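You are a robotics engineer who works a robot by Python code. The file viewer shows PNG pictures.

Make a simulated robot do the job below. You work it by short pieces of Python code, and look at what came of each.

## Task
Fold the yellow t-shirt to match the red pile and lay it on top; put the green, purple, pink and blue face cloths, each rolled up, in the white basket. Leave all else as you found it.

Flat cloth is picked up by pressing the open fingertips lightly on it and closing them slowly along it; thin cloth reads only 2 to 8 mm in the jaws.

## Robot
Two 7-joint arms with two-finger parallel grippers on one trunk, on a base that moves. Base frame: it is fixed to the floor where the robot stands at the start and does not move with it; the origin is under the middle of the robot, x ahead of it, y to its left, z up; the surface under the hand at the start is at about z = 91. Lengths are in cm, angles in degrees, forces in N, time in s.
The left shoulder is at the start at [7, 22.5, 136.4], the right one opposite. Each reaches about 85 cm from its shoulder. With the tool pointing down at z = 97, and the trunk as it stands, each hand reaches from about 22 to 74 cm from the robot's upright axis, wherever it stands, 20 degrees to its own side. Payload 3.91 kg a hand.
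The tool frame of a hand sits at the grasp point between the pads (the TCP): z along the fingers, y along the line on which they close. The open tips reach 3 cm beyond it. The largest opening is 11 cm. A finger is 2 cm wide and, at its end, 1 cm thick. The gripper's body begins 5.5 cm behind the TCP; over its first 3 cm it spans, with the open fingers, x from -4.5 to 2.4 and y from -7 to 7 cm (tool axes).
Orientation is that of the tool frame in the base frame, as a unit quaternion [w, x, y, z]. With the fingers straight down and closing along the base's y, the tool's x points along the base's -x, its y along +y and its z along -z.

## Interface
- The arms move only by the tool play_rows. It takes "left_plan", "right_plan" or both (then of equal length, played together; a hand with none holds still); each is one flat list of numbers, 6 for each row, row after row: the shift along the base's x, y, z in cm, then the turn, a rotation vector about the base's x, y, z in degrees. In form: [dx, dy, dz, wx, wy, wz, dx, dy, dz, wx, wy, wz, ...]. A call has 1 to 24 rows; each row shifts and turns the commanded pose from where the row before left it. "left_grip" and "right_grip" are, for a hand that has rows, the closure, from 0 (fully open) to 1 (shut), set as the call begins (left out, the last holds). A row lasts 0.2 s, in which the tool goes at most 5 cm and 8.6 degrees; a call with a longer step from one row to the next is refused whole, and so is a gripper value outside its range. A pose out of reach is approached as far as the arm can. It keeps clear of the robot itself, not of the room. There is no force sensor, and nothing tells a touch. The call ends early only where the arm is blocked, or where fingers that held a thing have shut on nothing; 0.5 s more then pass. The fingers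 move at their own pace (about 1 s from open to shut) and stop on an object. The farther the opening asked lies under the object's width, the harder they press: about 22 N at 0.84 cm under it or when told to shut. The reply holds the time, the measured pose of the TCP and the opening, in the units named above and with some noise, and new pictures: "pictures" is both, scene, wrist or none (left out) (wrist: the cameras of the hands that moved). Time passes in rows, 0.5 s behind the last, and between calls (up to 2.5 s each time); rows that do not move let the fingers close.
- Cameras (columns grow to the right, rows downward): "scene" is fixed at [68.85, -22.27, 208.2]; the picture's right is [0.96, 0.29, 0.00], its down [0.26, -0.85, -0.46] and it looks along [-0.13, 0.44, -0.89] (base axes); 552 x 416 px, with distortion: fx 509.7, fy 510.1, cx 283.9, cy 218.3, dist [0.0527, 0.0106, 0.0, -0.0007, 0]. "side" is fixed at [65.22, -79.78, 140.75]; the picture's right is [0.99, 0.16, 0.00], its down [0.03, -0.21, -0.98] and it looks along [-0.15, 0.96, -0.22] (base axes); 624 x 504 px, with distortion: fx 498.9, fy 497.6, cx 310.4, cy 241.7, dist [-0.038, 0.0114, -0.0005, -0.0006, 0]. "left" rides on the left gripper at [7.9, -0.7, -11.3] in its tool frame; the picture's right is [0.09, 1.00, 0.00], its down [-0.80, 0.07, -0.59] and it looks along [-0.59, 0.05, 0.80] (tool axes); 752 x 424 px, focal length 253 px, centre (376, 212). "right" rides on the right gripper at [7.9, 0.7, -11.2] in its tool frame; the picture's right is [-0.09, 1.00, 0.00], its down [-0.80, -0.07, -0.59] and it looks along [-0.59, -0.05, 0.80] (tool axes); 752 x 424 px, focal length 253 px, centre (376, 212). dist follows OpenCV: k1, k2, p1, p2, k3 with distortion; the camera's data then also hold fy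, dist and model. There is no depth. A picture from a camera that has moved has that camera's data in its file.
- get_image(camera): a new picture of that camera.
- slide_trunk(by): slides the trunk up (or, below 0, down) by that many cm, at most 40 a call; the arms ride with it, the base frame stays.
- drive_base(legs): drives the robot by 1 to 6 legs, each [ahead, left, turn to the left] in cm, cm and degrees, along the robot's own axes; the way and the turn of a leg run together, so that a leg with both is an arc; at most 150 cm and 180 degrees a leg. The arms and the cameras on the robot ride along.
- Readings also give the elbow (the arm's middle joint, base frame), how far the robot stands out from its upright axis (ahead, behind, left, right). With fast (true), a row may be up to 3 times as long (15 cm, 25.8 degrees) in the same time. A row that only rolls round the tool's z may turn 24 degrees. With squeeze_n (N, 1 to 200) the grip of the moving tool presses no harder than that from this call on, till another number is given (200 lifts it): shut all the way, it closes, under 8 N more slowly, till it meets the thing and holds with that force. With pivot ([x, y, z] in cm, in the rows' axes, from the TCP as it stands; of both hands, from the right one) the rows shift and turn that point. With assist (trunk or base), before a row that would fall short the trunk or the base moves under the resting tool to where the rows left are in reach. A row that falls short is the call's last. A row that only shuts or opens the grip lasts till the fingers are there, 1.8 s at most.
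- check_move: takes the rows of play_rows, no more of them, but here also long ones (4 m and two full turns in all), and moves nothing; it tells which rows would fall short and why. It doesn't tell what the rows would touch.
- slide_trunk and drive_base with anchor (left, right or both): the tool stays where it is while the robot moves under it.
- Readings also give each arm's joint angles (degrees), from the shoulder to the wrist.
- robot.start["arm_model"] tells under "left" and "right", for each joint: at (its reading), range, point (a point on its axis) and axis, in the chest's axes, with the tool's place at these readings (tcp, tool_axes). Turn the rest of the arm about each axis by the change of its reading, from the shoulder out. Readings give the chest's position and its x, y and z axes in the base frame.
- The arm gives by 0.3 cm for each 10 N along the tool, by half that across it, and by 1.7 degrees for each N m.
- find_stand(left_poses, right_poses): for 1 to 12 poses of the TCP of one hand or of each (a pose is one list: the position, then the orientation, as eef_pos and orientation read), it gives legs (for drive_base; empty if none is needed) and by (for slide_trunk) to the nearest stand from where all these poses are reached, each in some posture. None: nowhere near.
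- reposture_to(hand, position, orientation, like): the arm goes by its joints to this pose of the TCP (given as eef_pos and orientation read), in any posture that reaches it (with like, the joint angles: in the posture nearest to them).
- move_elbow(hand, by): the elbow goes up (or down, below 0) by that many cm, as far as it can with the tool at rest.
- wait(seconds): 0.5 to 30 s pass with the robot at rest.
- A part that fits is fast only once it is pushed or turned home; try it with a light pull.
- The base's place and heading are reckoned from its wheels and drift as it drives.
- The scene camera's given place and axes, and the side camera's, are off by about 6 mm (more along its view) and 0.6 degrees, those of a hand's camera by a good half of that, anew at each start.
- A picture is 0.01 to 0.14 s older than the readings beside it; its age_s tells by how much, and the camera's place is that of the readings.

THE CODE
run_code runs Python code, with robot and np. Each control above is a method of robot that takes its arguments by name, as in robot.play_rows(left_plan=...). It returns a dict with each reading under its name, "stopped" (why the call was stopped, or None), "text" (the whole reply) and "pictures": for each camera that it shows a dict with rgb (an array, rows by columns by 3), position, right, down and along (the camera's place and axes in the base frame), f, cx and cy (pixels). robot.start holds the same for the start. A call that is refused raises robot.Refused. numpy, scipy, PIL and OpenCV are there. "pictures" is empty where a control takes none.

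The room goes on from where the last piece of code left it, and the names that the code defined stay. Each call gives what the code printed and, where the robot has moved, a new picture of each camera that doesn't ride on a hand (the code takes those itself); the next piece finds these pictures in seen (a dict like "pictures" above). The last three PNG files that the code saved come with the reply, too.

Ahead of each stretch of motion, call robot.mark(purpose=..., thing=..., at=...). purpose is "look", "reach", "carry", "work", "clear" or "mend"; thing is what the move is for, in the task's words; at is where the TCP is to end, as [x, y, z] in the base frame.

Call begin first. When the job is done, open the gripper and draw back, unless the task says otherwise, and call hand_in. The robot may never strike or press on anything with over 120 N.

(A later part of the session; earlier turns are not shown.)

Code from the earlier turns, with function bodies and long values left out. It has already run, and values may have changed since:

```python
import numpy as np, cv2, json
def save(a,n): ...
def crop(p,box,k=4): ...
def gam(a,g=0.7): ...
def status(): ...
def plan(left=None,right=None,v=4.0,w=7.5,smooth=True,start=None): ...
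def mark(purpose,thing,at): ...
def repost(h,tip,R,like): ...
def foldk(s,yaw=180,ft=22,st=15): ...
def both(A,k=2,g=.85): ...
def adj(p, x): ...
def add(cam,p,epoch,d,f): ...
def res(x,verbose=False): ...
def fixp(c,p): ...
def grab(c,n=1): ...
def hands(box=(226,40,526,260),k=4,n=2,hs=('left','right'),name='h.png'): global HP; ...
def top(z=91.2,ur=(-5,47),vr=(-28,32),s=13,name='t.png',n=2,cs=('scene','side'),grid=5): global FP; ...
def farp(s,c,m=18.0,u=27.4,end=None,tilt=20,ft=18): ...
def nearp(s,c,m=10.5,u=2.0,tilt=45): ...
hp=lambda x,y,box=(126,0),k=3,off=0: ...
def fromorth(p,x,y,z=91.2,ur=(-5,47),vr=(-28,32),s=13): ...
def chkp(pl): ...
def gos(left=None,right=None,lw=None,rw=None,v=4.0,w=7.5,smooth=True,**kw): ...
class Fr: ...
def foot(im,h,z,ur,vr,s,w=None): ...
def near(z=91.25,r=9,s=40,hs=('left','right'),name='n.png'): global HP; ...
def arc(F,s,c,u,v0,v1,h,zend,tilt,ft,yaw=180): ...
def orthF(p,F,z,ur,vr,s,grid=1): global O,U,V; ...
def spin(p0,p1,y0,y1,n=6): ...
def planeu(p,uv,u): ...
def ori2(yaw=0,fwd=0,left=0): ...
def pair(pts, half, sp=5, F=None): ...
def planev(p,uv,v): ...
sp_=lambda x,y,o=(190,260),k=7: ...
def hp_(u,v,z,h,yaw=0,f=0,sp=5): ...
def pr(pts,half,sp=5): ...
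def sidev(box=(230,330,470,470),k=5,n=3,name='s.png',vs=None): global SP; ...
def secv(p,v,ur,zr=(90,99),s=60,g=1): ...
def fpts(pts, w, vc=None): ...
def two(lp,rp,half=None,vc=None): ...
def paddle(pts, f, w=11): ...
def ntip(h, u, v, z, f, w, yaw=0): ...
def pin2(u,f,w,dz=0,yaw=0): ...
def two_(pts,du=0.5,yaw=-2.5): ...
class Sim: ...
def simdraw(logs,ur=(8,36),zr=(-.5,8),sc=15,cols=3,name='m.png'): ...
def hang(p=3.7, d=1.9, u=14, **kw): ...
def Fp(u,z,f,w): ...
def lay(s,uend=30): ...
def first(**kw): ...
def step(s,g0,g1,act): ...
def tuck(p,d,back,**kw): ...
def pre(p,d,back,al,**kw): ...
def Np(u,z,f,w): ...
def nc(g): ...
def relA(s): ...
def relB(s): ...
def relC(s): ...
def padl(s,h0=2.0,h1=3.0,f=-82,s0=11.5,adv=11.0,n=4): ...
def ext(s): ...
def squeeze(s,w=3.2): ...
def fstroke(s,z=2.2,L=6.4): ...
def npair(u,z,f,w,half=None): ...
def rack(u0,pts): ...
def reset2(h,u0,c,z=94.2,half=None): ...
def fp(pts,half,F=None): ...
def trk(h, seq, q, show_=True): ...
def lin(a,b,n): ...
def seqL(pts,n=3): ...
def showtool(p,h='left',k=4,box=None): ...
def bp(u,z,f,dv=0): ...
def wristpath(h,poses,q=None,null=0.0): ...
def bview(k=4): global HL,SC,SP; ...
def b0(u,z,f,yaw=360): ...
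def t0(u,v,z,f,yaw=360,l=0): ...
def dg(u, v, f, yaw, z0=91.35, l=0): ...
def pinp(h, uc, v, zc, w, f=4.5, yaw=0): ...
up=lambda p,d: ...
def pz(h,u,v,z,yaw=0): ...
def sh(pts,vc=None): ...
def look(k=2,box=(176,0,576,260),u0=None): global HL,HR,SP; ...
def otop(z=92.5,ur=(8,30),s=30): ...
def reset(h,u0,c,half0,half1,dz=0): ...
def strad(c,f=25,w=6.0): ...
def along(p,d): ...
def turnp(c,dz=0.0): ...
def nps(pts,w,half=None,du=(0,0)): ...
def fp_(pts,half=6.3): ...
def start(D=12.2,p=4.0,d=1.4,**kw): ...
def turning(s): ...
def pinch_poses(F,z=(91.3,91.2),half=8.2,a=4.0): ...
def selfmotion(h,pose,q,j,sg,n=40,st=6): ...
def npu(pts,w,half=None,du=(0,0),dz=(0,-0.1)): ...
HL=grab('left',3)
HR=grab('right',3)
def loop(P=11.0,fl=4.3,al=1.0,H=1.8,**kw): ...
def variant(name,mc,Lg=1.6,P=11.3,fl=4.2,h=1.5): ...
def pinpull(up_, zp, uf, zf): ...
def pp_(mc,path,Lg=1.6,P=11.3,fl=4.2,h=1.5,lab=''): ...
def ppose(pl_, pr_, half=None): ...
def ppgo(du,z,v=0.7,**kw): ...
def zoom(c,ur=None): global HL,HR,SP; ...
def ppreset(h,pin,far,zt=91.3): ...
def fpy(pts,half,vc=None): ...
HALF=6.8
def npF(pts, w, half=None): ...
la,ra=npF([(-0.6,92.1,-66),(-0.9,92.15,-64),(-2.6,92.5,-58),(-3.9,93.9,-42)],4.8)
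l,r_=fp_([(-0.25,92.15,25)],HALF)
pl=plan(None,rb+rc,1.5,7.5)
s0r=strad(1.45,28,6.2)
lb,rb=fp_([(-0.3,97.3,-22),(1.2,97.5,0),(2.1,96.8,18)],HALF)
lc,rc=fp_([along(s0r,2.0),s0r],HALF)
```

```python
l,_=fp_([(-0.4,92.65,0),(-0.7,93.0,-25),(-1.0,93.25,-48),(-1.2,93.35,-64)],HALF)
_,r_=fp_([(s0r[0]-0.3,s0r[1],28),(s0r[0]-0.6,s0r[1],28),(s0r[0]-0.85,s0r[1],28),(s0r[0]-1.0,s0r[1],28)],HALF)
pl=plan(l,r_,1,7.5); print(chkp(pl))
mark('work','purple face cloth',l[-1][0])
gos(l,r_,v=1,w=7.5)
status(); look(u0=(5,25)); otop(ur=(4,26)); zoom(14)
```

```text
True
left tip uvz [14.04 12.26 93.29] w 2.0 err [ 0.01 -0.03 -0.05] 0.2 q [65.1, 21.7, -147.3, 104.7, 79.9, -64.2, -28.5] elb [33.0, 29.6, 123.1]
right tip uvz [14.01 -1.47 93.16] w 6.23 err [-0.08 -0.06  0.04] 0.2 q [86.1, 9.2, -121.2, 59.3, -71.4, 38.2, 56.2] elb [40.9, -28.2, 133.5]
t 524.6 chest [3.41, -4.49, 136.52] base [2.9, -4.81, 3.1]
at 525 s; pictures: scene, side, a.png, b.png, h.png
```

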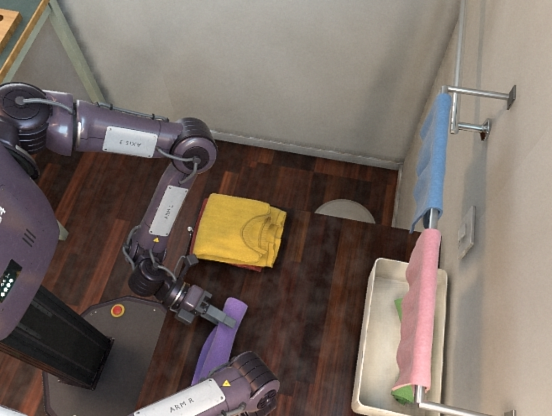

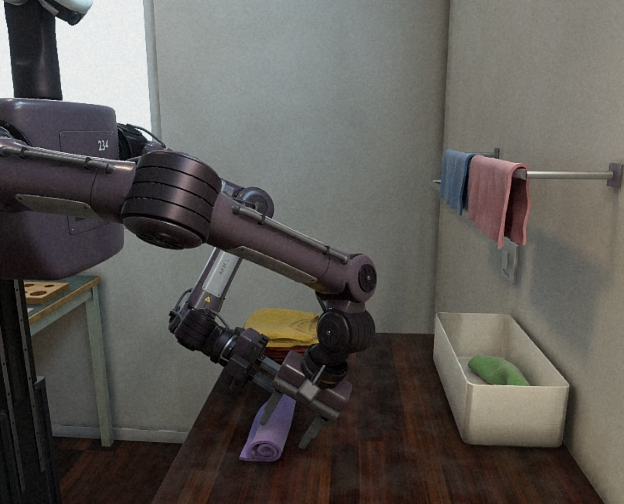

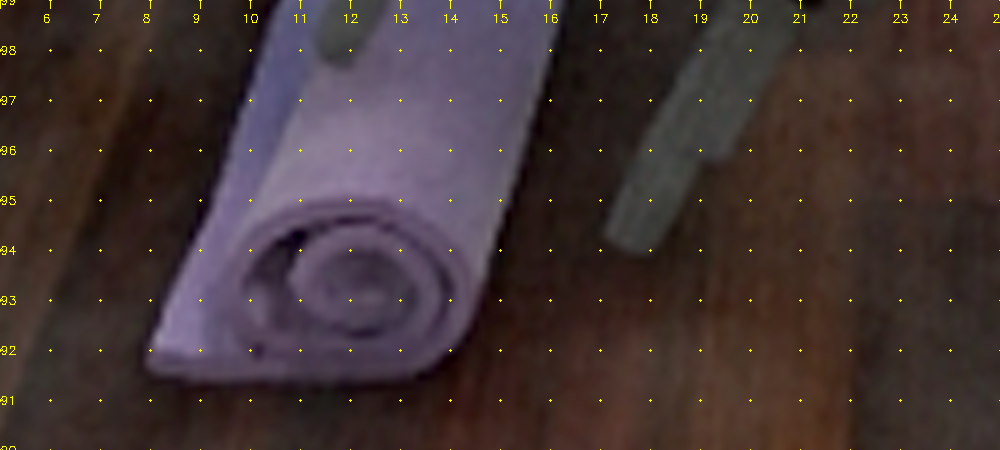

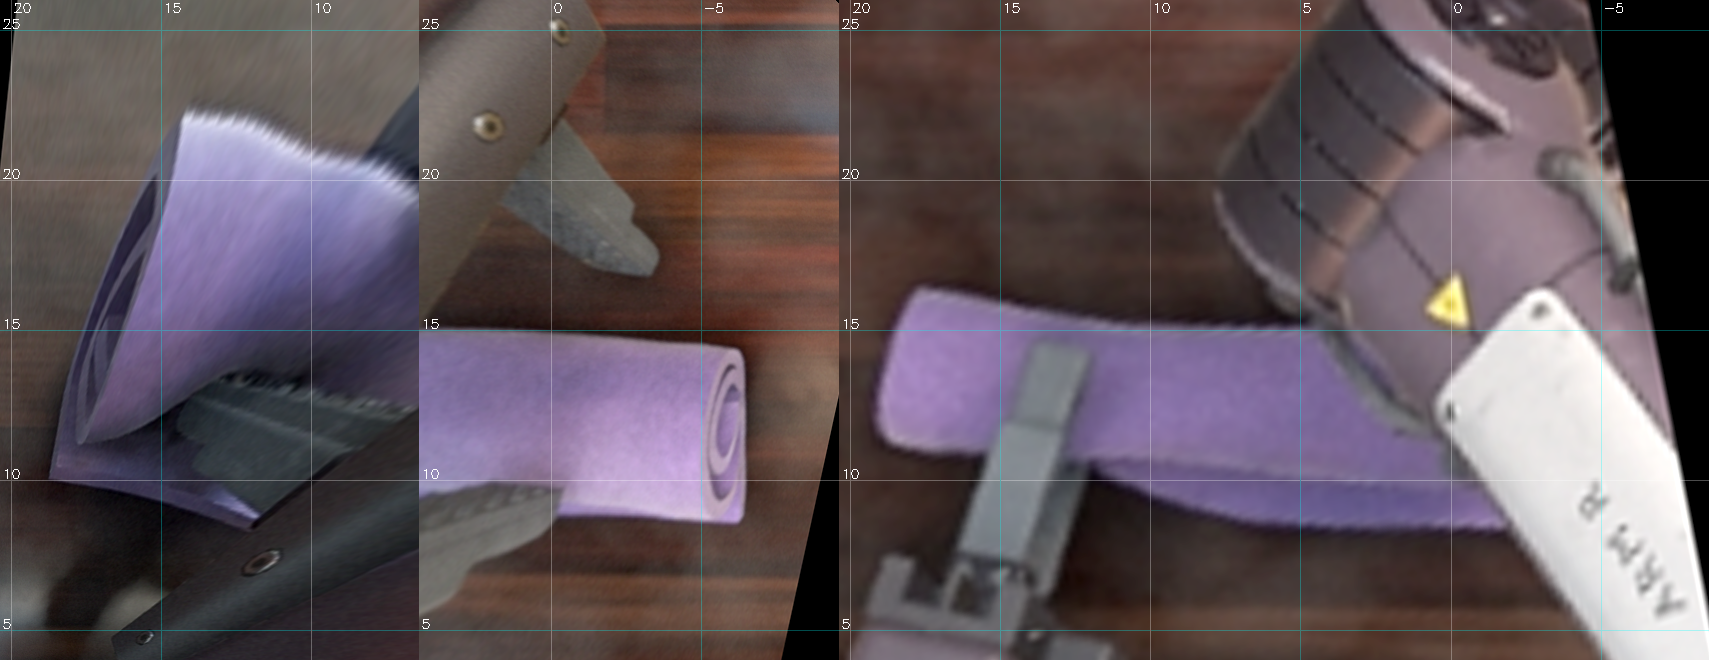

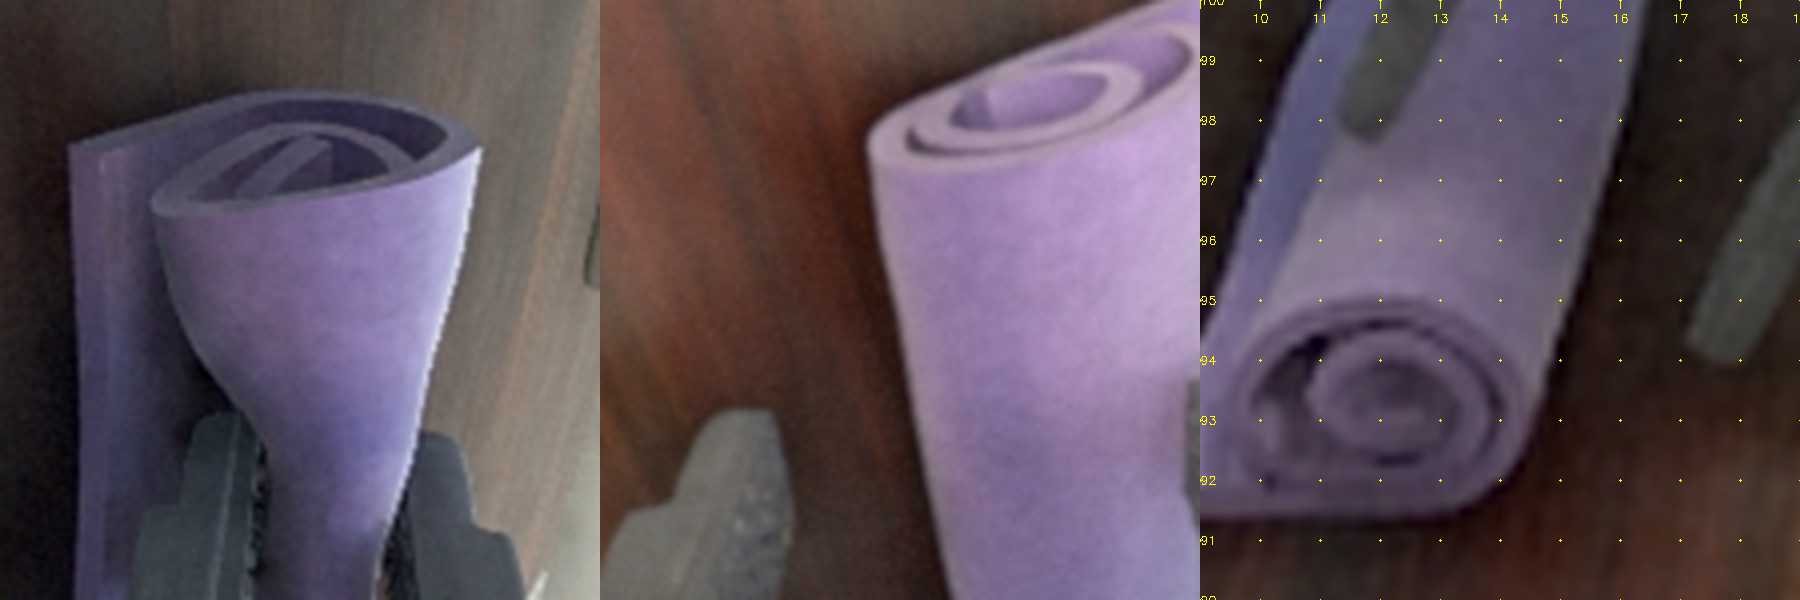

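```python
_,r1=fp_([(-0.6,93.45,27),(-1.35,93.1,26)],HALF)
_,r2=fp_([(-1.6,92.15,25)],HALF)
mark('reach','purple face cloth',r2[-1][0])
gos(right=r1,v=1.0,w=5)
gos(right=r2,rw=2.0,v=0.25,w=5)
status(); look(u0=(5,25)); otop(ur=(4,26)); zoom(12.5)
```

```text
left tip uvz [14.03 12.26 93.3 ] w 2.0 err [ 0.   -0.04 -0.04] 0.2 q [65.1, 21.7, -147.3, 104.7, 79.8, -64.1, -28.4] elb [33.0, 29.6, 123.1]
right tip uvz [11.98 -1.22 92.29] w 1.93 err [-0.01 -0.06  0.14] 0.3 q [85.4, 14.7, -117.5, 70.0, -68.6, 29.2, 62.0] elb [40.6, -31.0, 133.2]
t 527.9 chest [3.39, -4.48, 136.52] base [2.91, -4.81, 3.1]
at 528 s; pictures: scene, side, a.png, b.png, h.png
```

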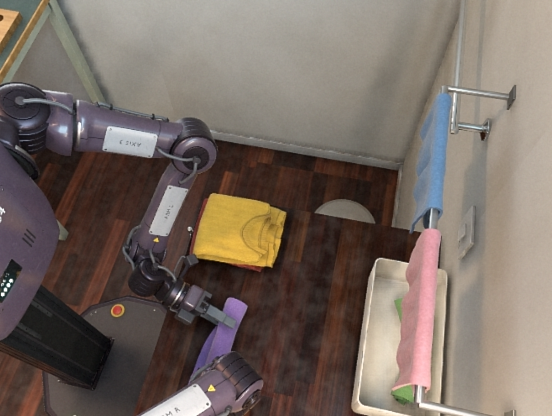

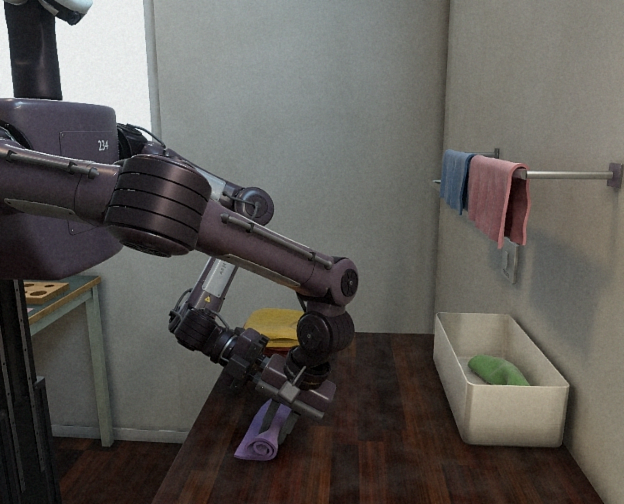

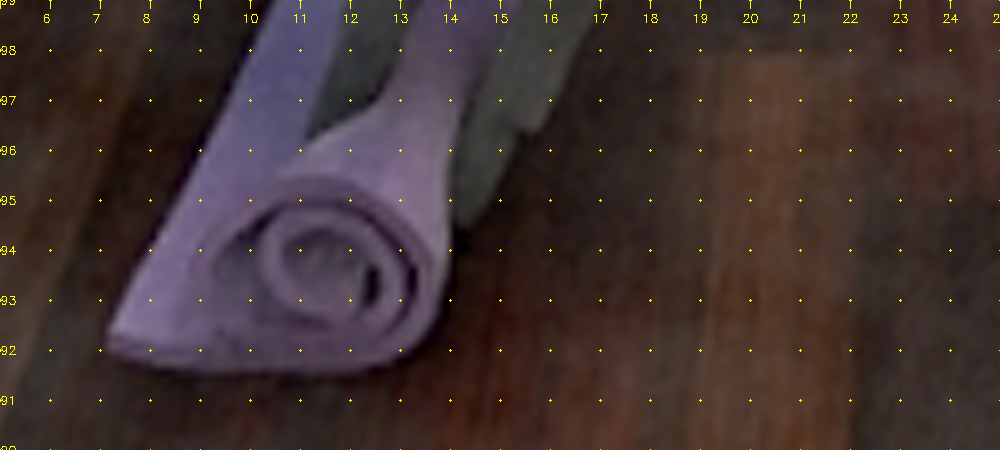

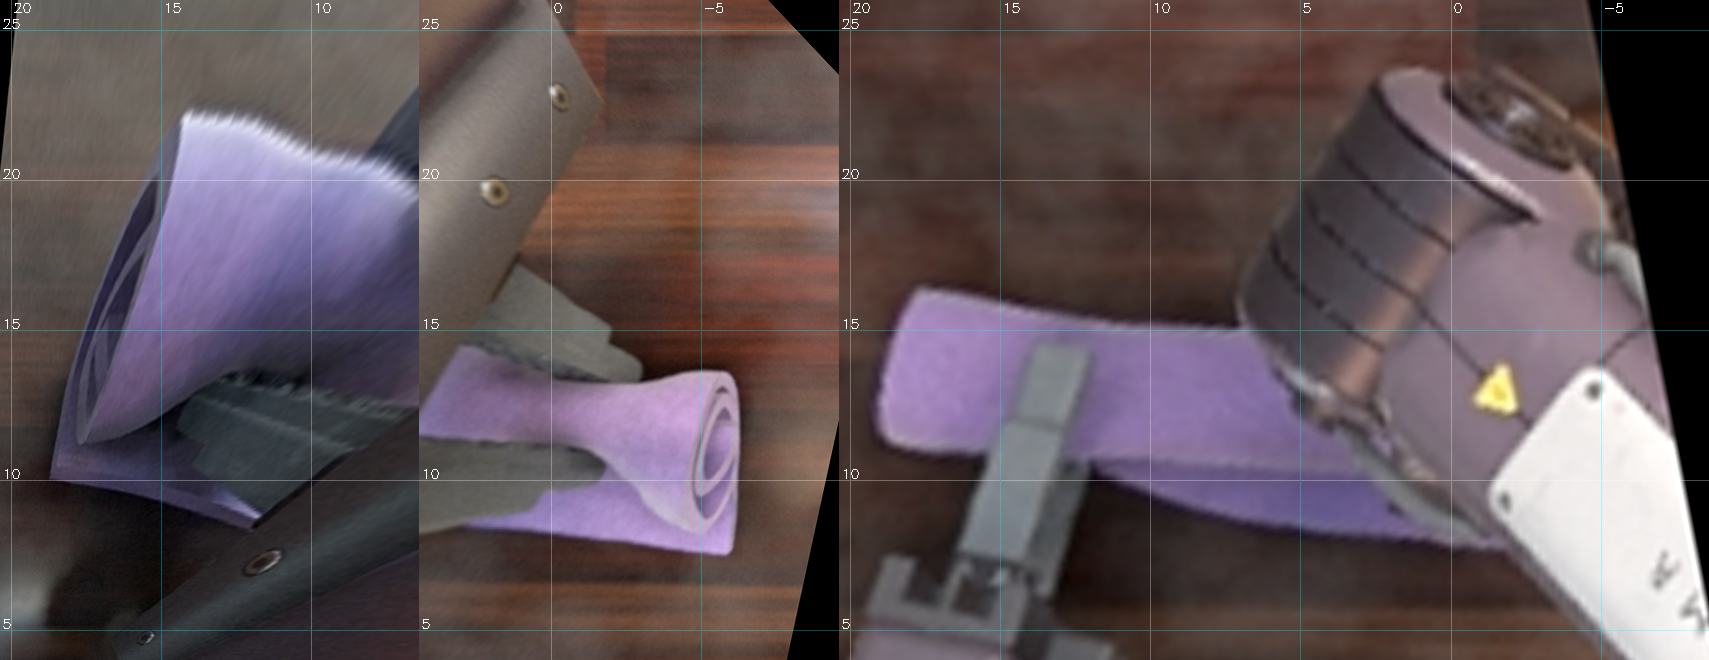

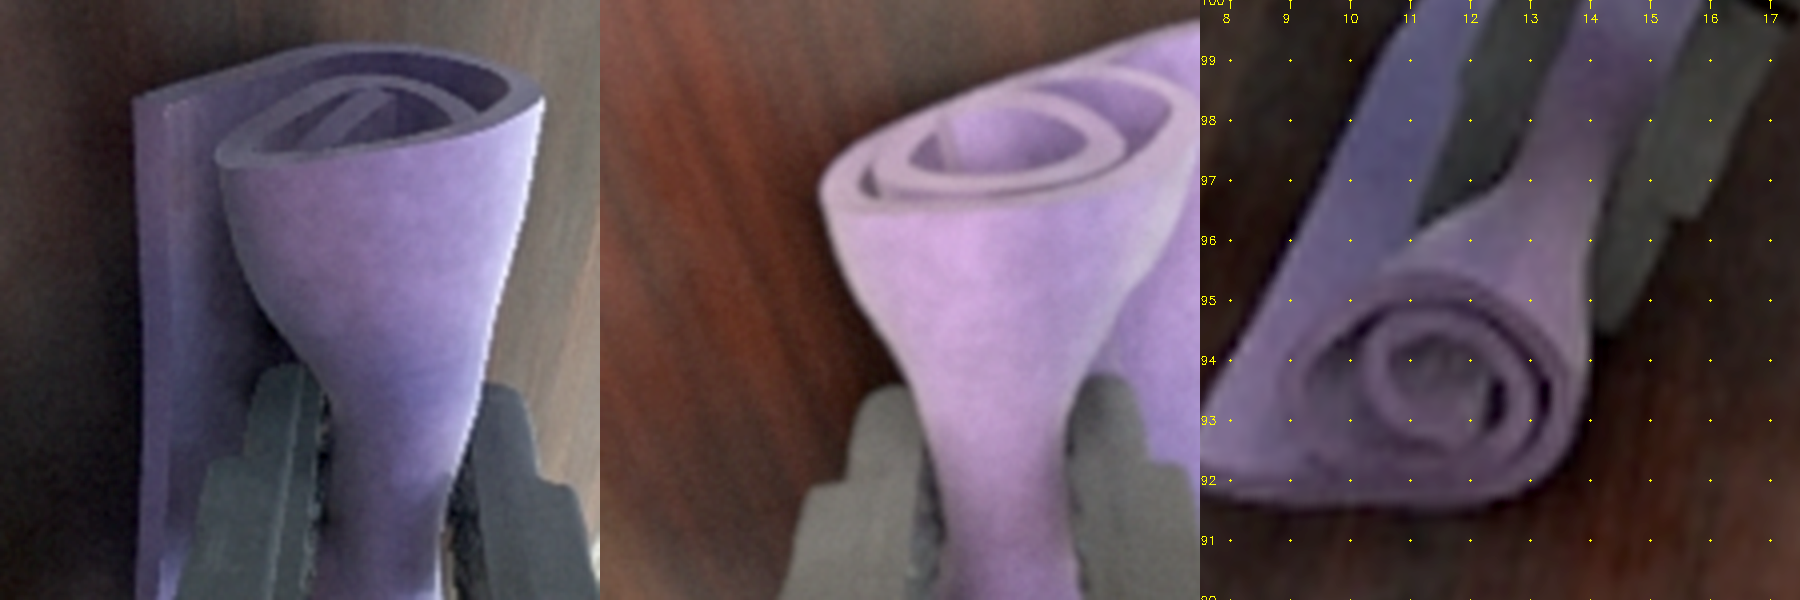

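```python
la,ra=npF([(-2.1,92.0,-63),(-2.4,92.1,-61),(-4.0,92.5,-56),(-5.3,93.9,-42)],4.8)
lb,rb=fp_([(-2.6,97.4,-22),(-1.7,97.7,0),(-1.1,97.0,17)],HALF)
s0=strad(-1.8,25,5.8)
lc,rc=fp_([along(s0,2.0),s0],HALF)
pl=plan(la+lb+lc,None,1.5,7.5); print(chkp(pl))
mark('reach','purple face cloth',lc[-1][0])
gos(left=la,lw=4.8,v=0.9,w=6)
status(); look(u0=(5,25)); otop(ur=(4,26)); zoom(12.5)
```

```text
True
left tip uvz [12.45 12.51 96.16] w 4.81 err [-0.04  0.01 -0.03] 0.6 q [43.1, 49.0, -89.5, 123.6, -3.9, -66.0, -0.2] elb [22.0, 40.3, 121.1]
right tip uvz [11.99 -1.22 92.27] w 1.93 err [ 0.   -0.06  0.12] 0.3 q [85.3, 14.7, -117.6, 69.9, -68.6, 29.3, 61.9] elb [40.6, -31.0, 133.2]
t 529.9 chest [3.37, -4.47, 136.52] base [2.9, -4.81, 3.1]
at 530 s; pictures: scene, side, a.png, b.png, h.png
```

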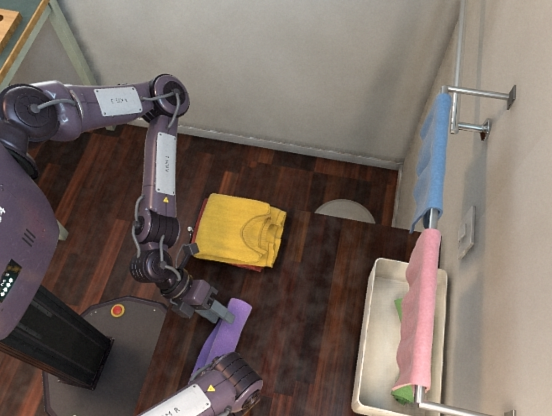

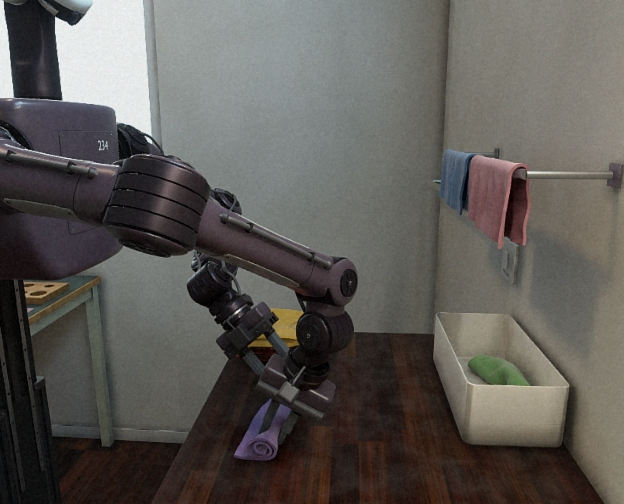

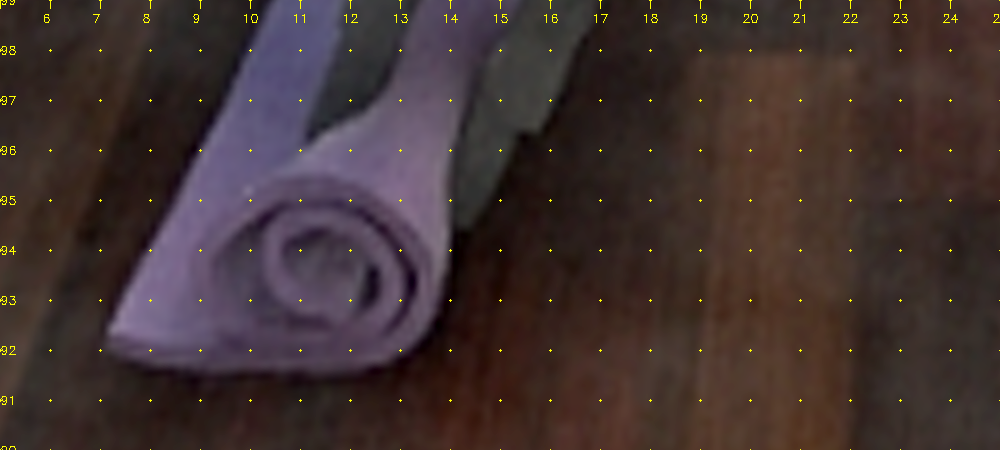

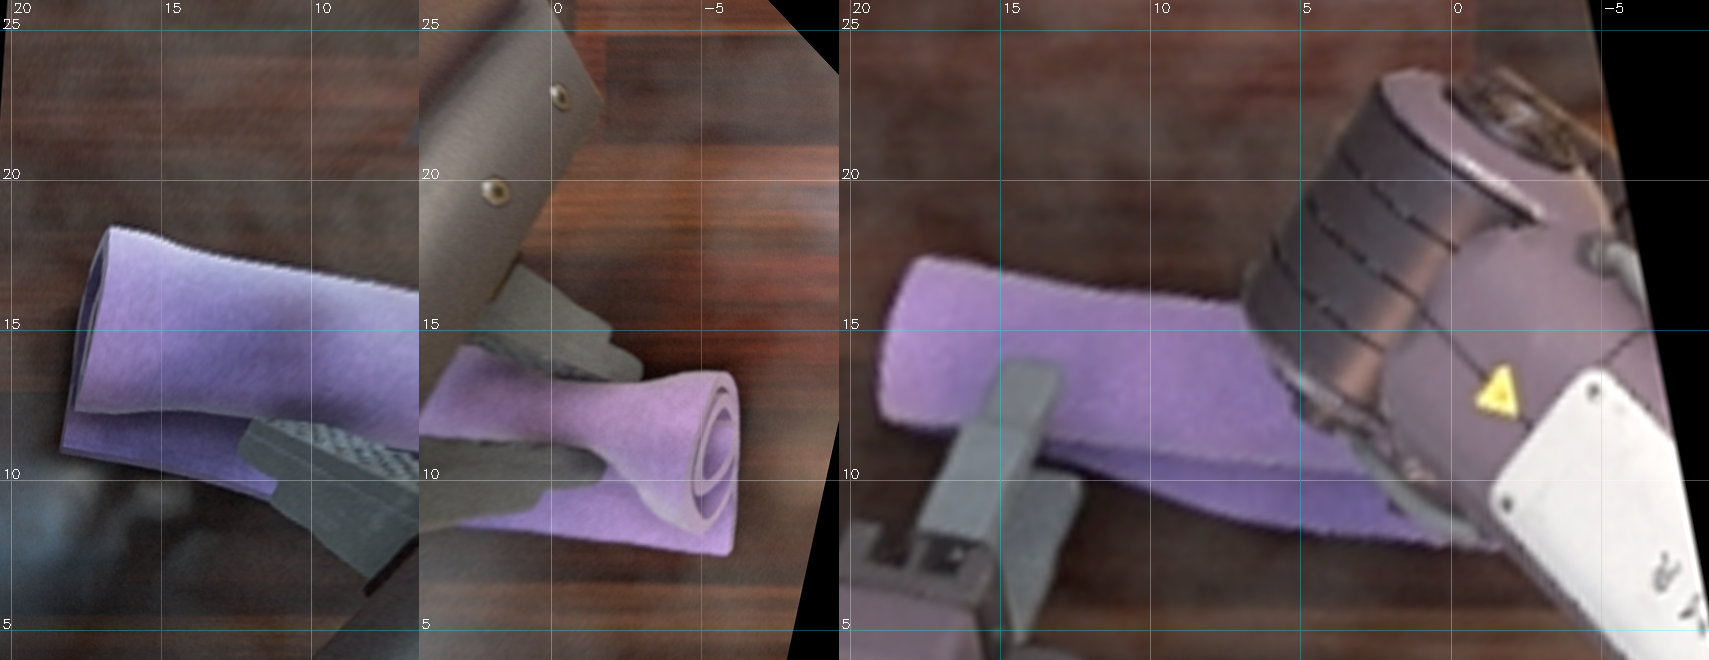

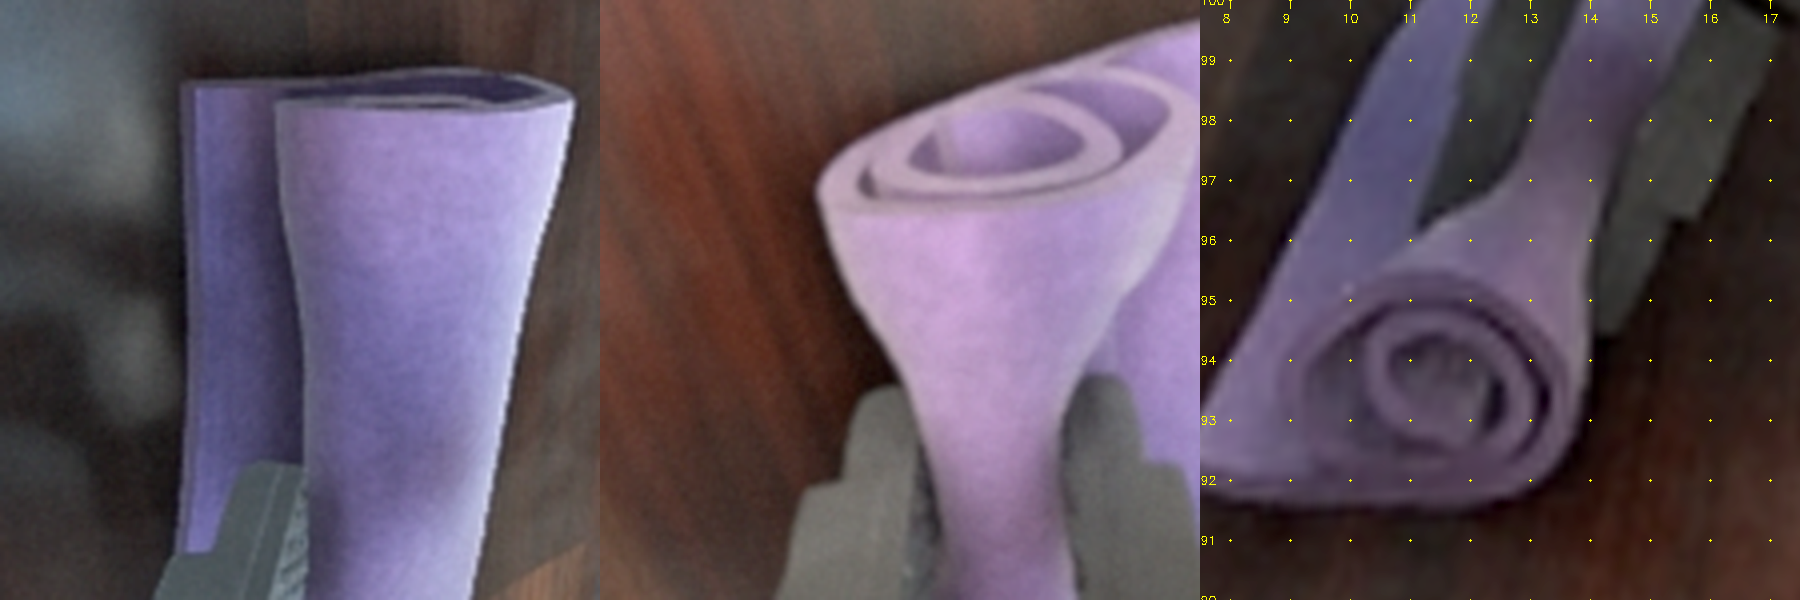

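```python
lb,rb=fp_([(-2.3,97.4,-22),(-1.3,97.7,0),(-0.7,97.0,17)],HALF)
s0=strad(-1.4,25,6.1)
lc,rc=fp_([along(s0,2.0),s0],HALF)
gos(left=lb+lc,lw=6.1,v=1.5,w=7.5)
look(u0=(5,25)); otop(ur=(4,26))
l,_=fp_([(-1.85,92.15,25)],HALF)
gos(left=l,lw=2.0,v=0.25,w=5)
status(); zoom(12.5); save(np.hstack([gam(crop(HL,(176,0,576,260),2),.8),gam(crop(HR,(176,0,576,260),2),.8)]),'a.png')
```

```text
left tip uvz [13.49 12.39 92.22] w 2.03 err [0.09 0.02 0.07] 0.5 q [86.6, 5.6, -123.0, 61.4, -70.6, 34.7, 51.4] elb [38.4, 21.1, 133.7]
right tip uvz [11.99 -1.28 92.26] w 1.93 err [ 0.   -0.12  0.11] 0.3 q [85.4, 14.9, -117.4, 70.3, -68.5, 29.0, 62.1] elb [40.5, -31.1, 133.2]
t 536.4 chest [3.5, -4.56, 136.51] base [2.91, -4.81, 3.1]
at 536 s; pictures: scene, side, b.png, h.png, a.png
```

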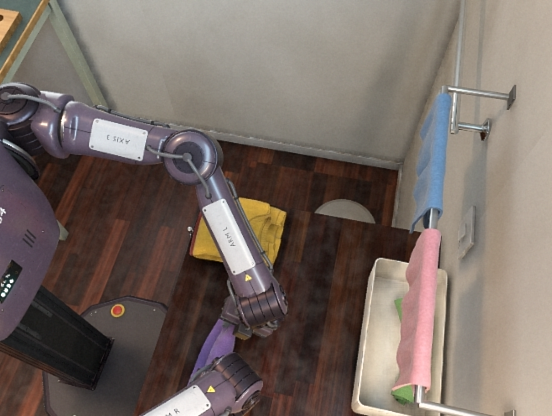

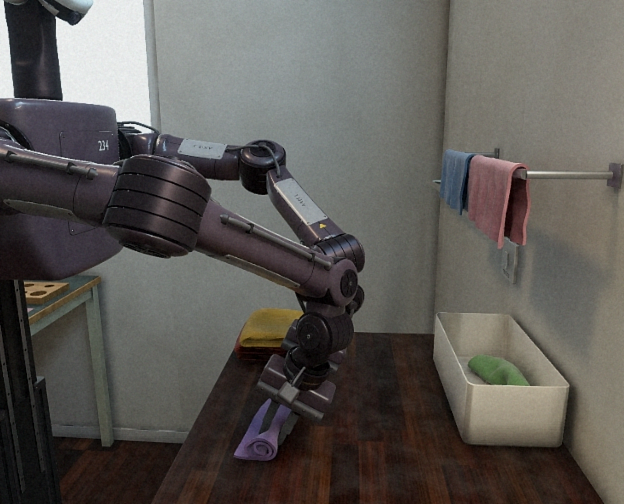

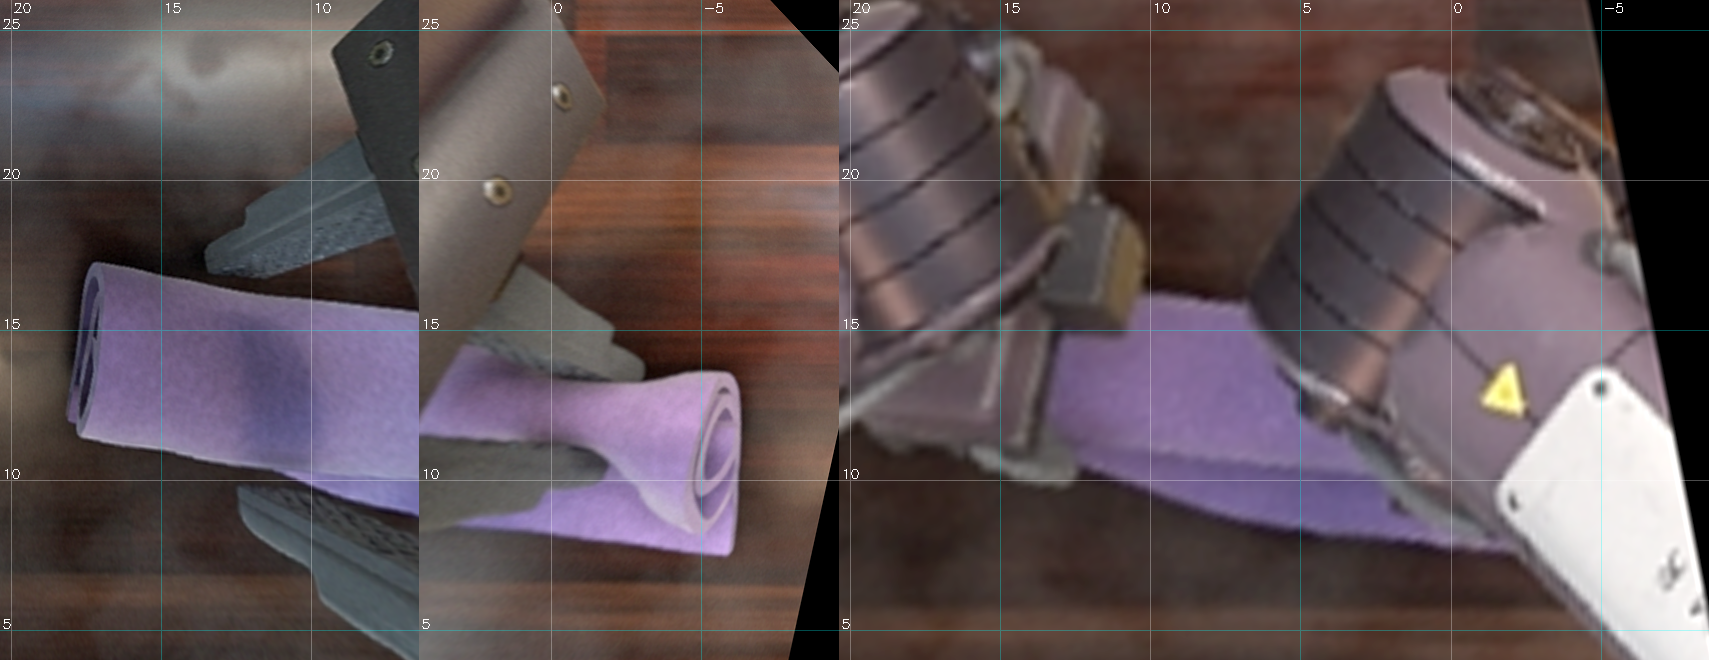

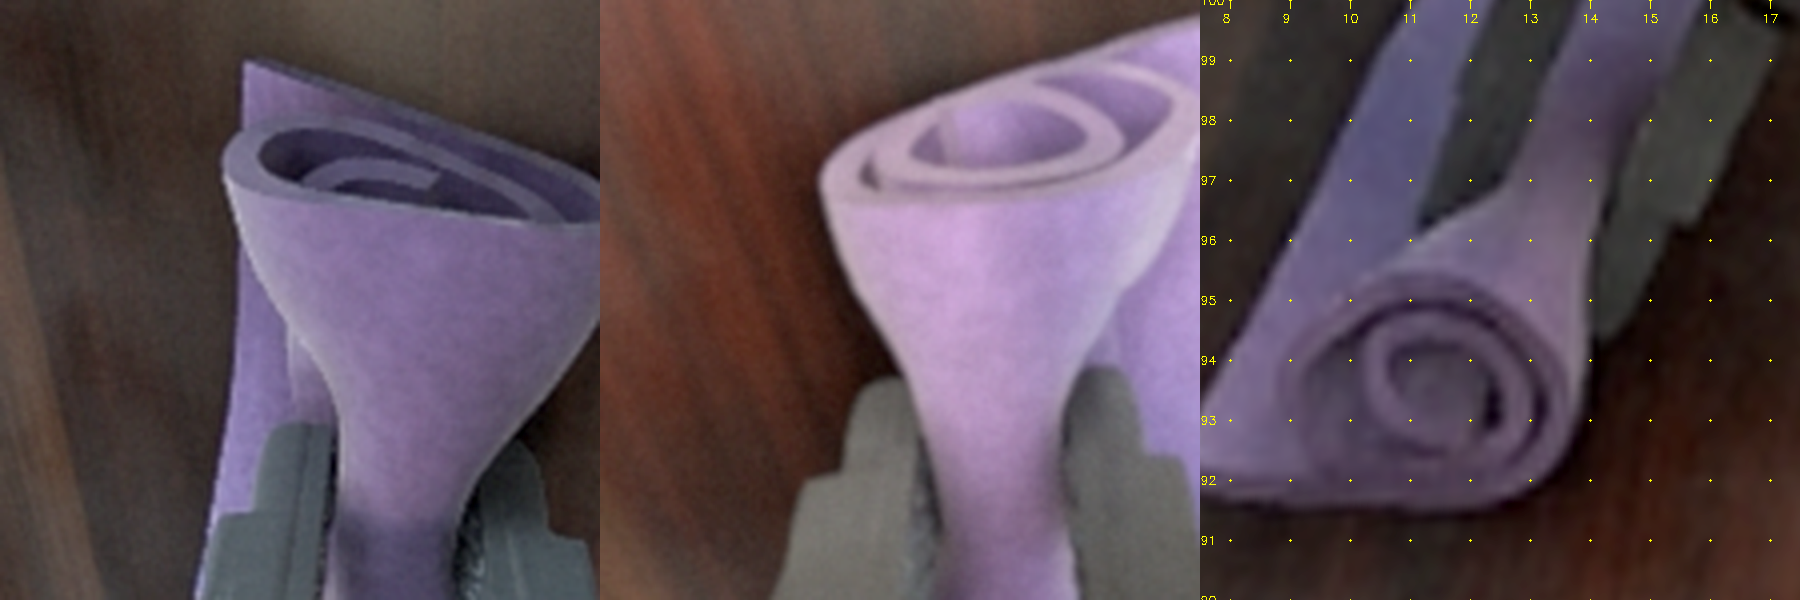

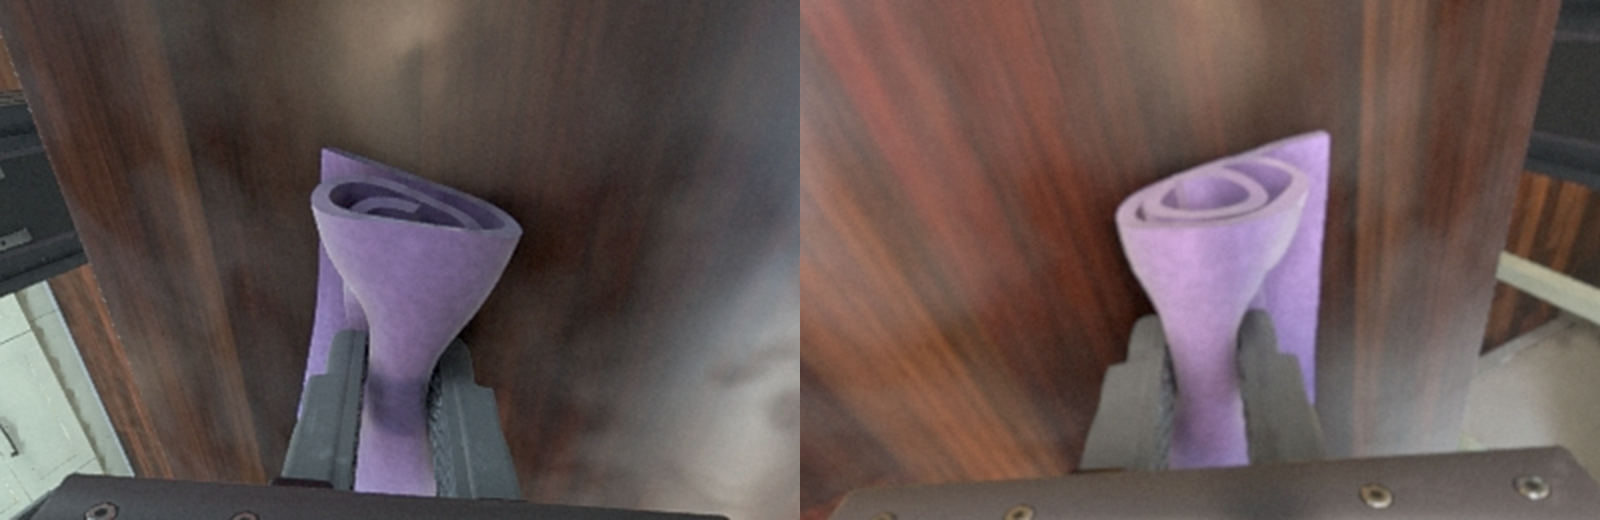

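```python
VC=5.55
ok=None
for ue,ae in ((16.6,-2),(16.6,-5),(16.0,-7)):
    l,r_=fpy([(13.5,92.75,0,-6.5),(14.5,93.05,-25,-6+(ae+6)*.35),(15.6,93.3,-48,-6+(ae+6)*.7),(ue,93.45,-65,ae)],HALF)
    pl=plan(l,r_,1.2,7.5)
    if chkp(pl): ok=(ue,ae); break
print(ok)
mark('work','purple face cloth',l[-1][0])
gos(l,r_,v=1.2,w=7.5)
status(); look(u0=(7,27)); otop(ur=(6,28)); zoom(16)
```

```text
(16.6, -2)
left tip uvz [16.82 12.62 93.36] w 1.96 err [-0.04  0.27 -0.08] 0.5 q [68.1, 18.5, -147.6, 101.0, 75.3, -71.2, -19.6] elb [34.3, 28.1, 124.2]
right tip uvz [16.02 -1.24 93.6 ] w 1.85 err [-0.25 -0.    0.34] 4.1 q [89.4, 3.9, -146.4, 108.9, -43.0, -77.4, 101.4] elb [41.0, -26.0, 134.4]
t 540.6 chest [3.33, -4.45, 136.42] base [2.91, -4.81, 3.1]
at 541 s; pictures: scene, side, a.png, b.png, h.png
```

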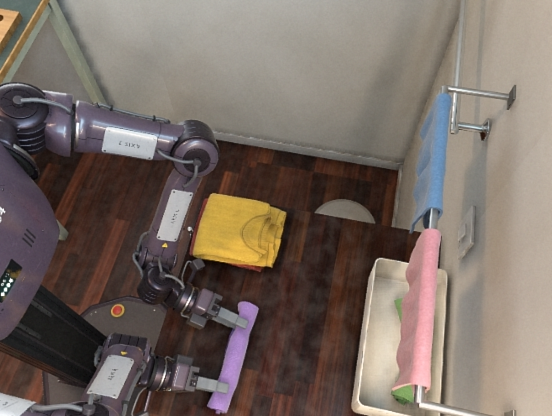

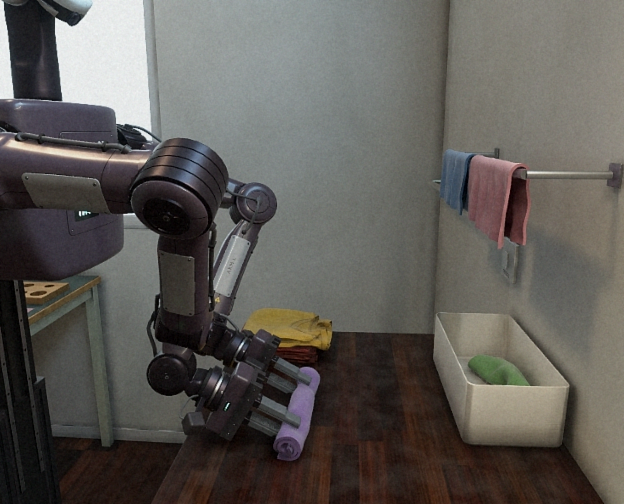

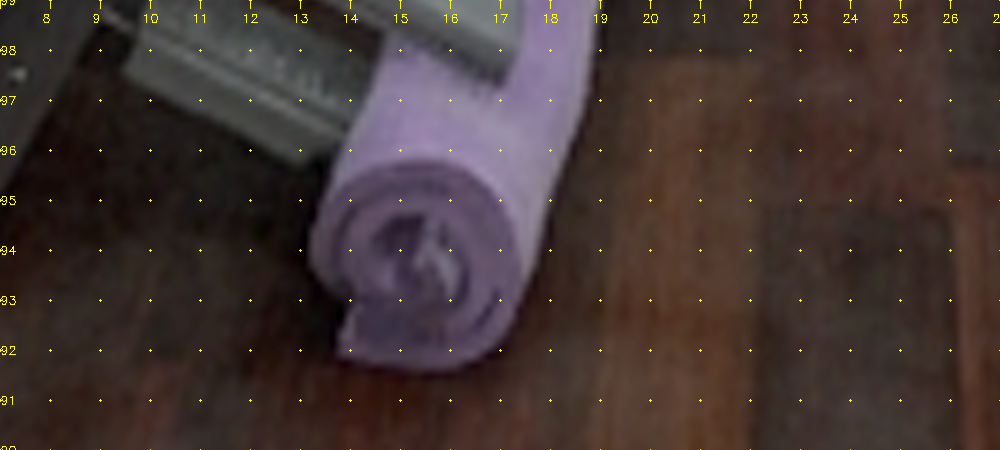

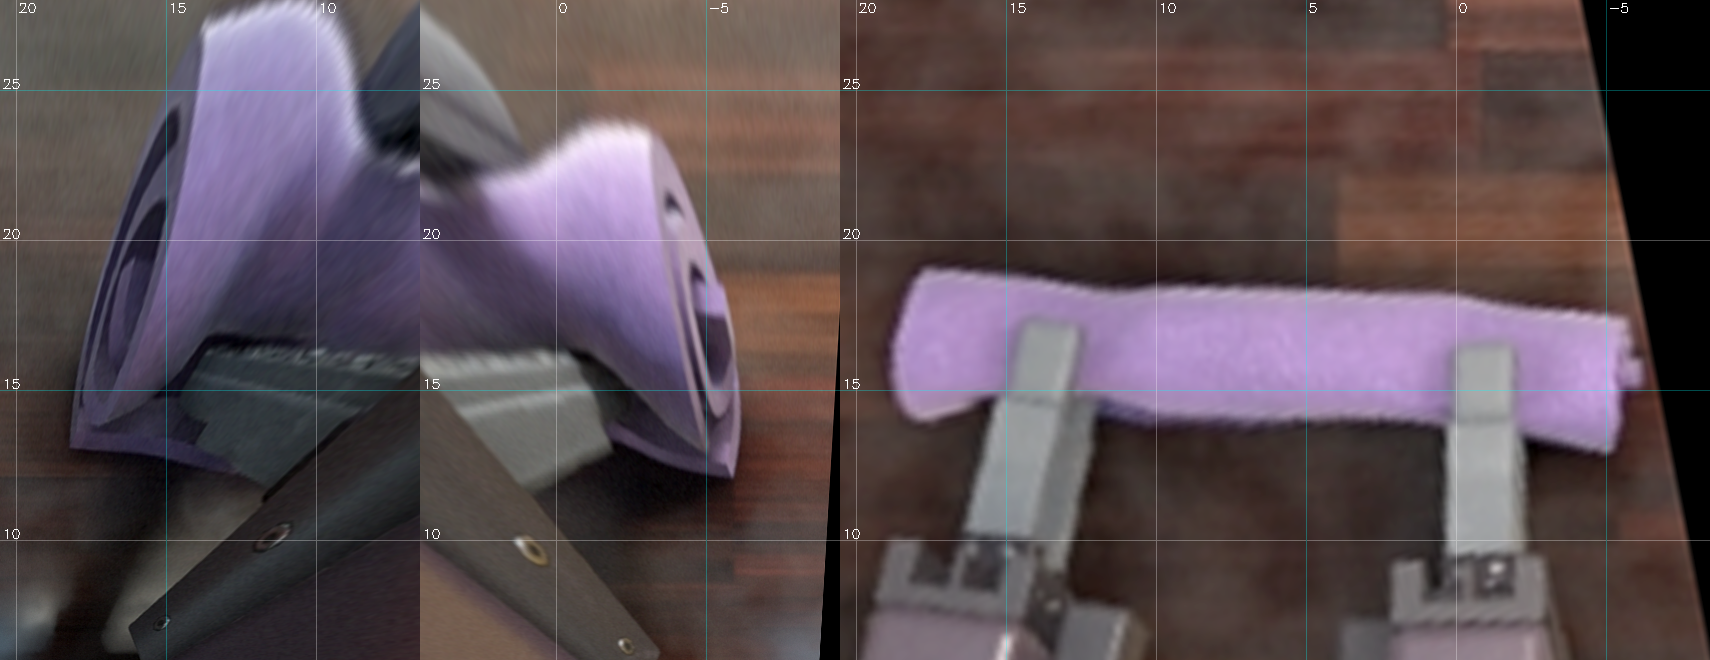

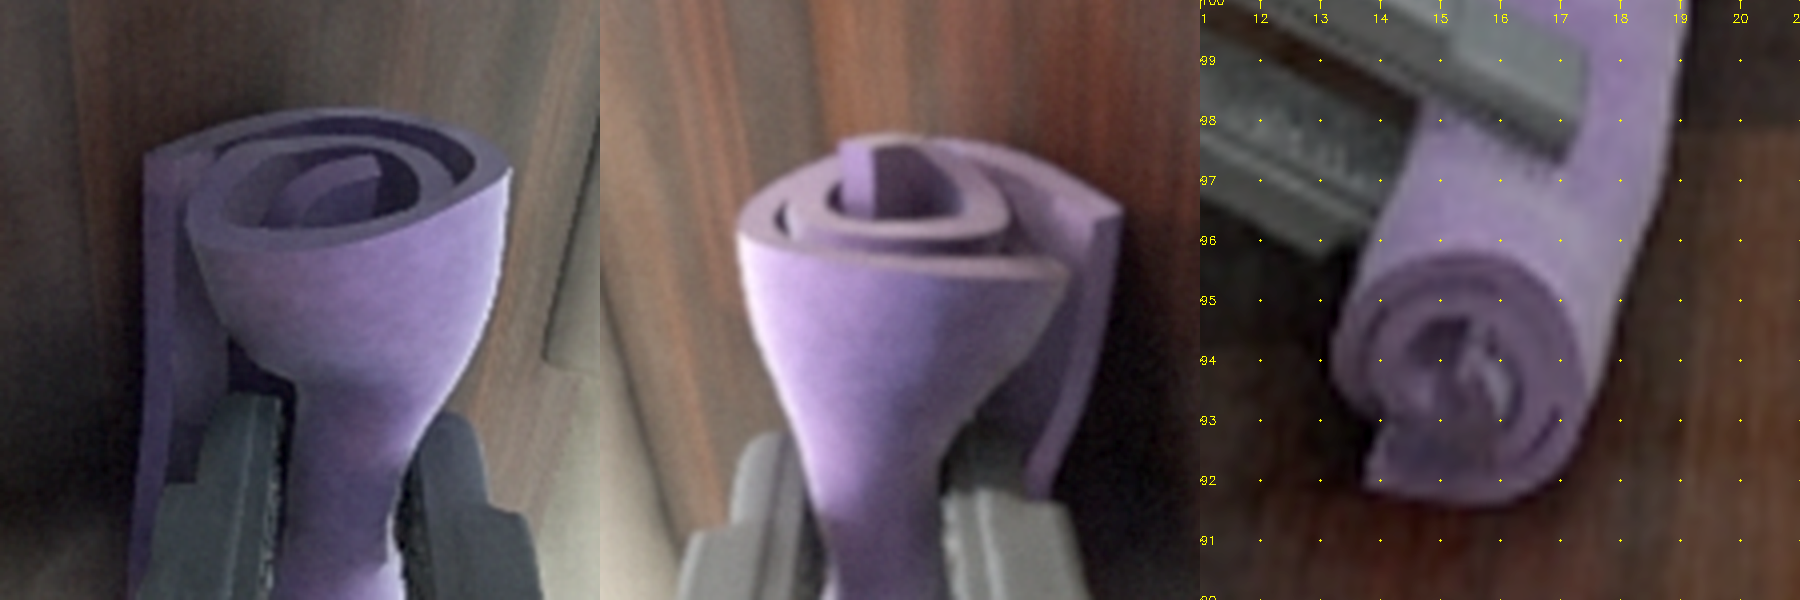

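```python
F=Fr(16.6,5.55,-2)
la,ra=npF([(-1.25,92.15,-60),(-1.55,92.25,-58),(-3.2,92.7,-53),(-4.4,94.0,-40)],4.8)
lb,rb=fp_([(-1.3,97.7,-20),(-0.2,98.0,0),(0.4,97.2,17)],HALF)
s0=strad(-0.2,25,5.8)
lc,rc=fp_([along(s0,2.0),s0],HALF)
pl=plan(None,ra+rb+rc,1.5,7.5); print(chkp(pl))
mark('reach','purple face cloth',rc[-1][0])
gos(right=ra,rw=4.8,v=0.9,w=6)
status(); look(u0=(7,27)); otop(ur=(6,28)); zoom(16)
```

```text
True
left tip uvz [16.87 12.44 93.41] w 1.96 err [ 0.02  0.09 -0.05] 0.4 q [68.0, 18.1, -147.7, 100.6, 75.7, -71.3, -19.9] elb [34.3, 27.9, 124.1]
right tip uvz [14.28 -1.21 96.31] w 4.75 err [-0.12 -0.03  0.26] 4.0 q [97.7, 22.2, -131.0, 117.9, -45.7, -46.2, 85.4] elb [39.7, -35.1, 139.0]
t 543.2 chest [3.33, -4.53, 136.47] base [2.9, -4.81, 3.1]
at 543 s; pictures: scene, side, a.png, b.png, h.png
```

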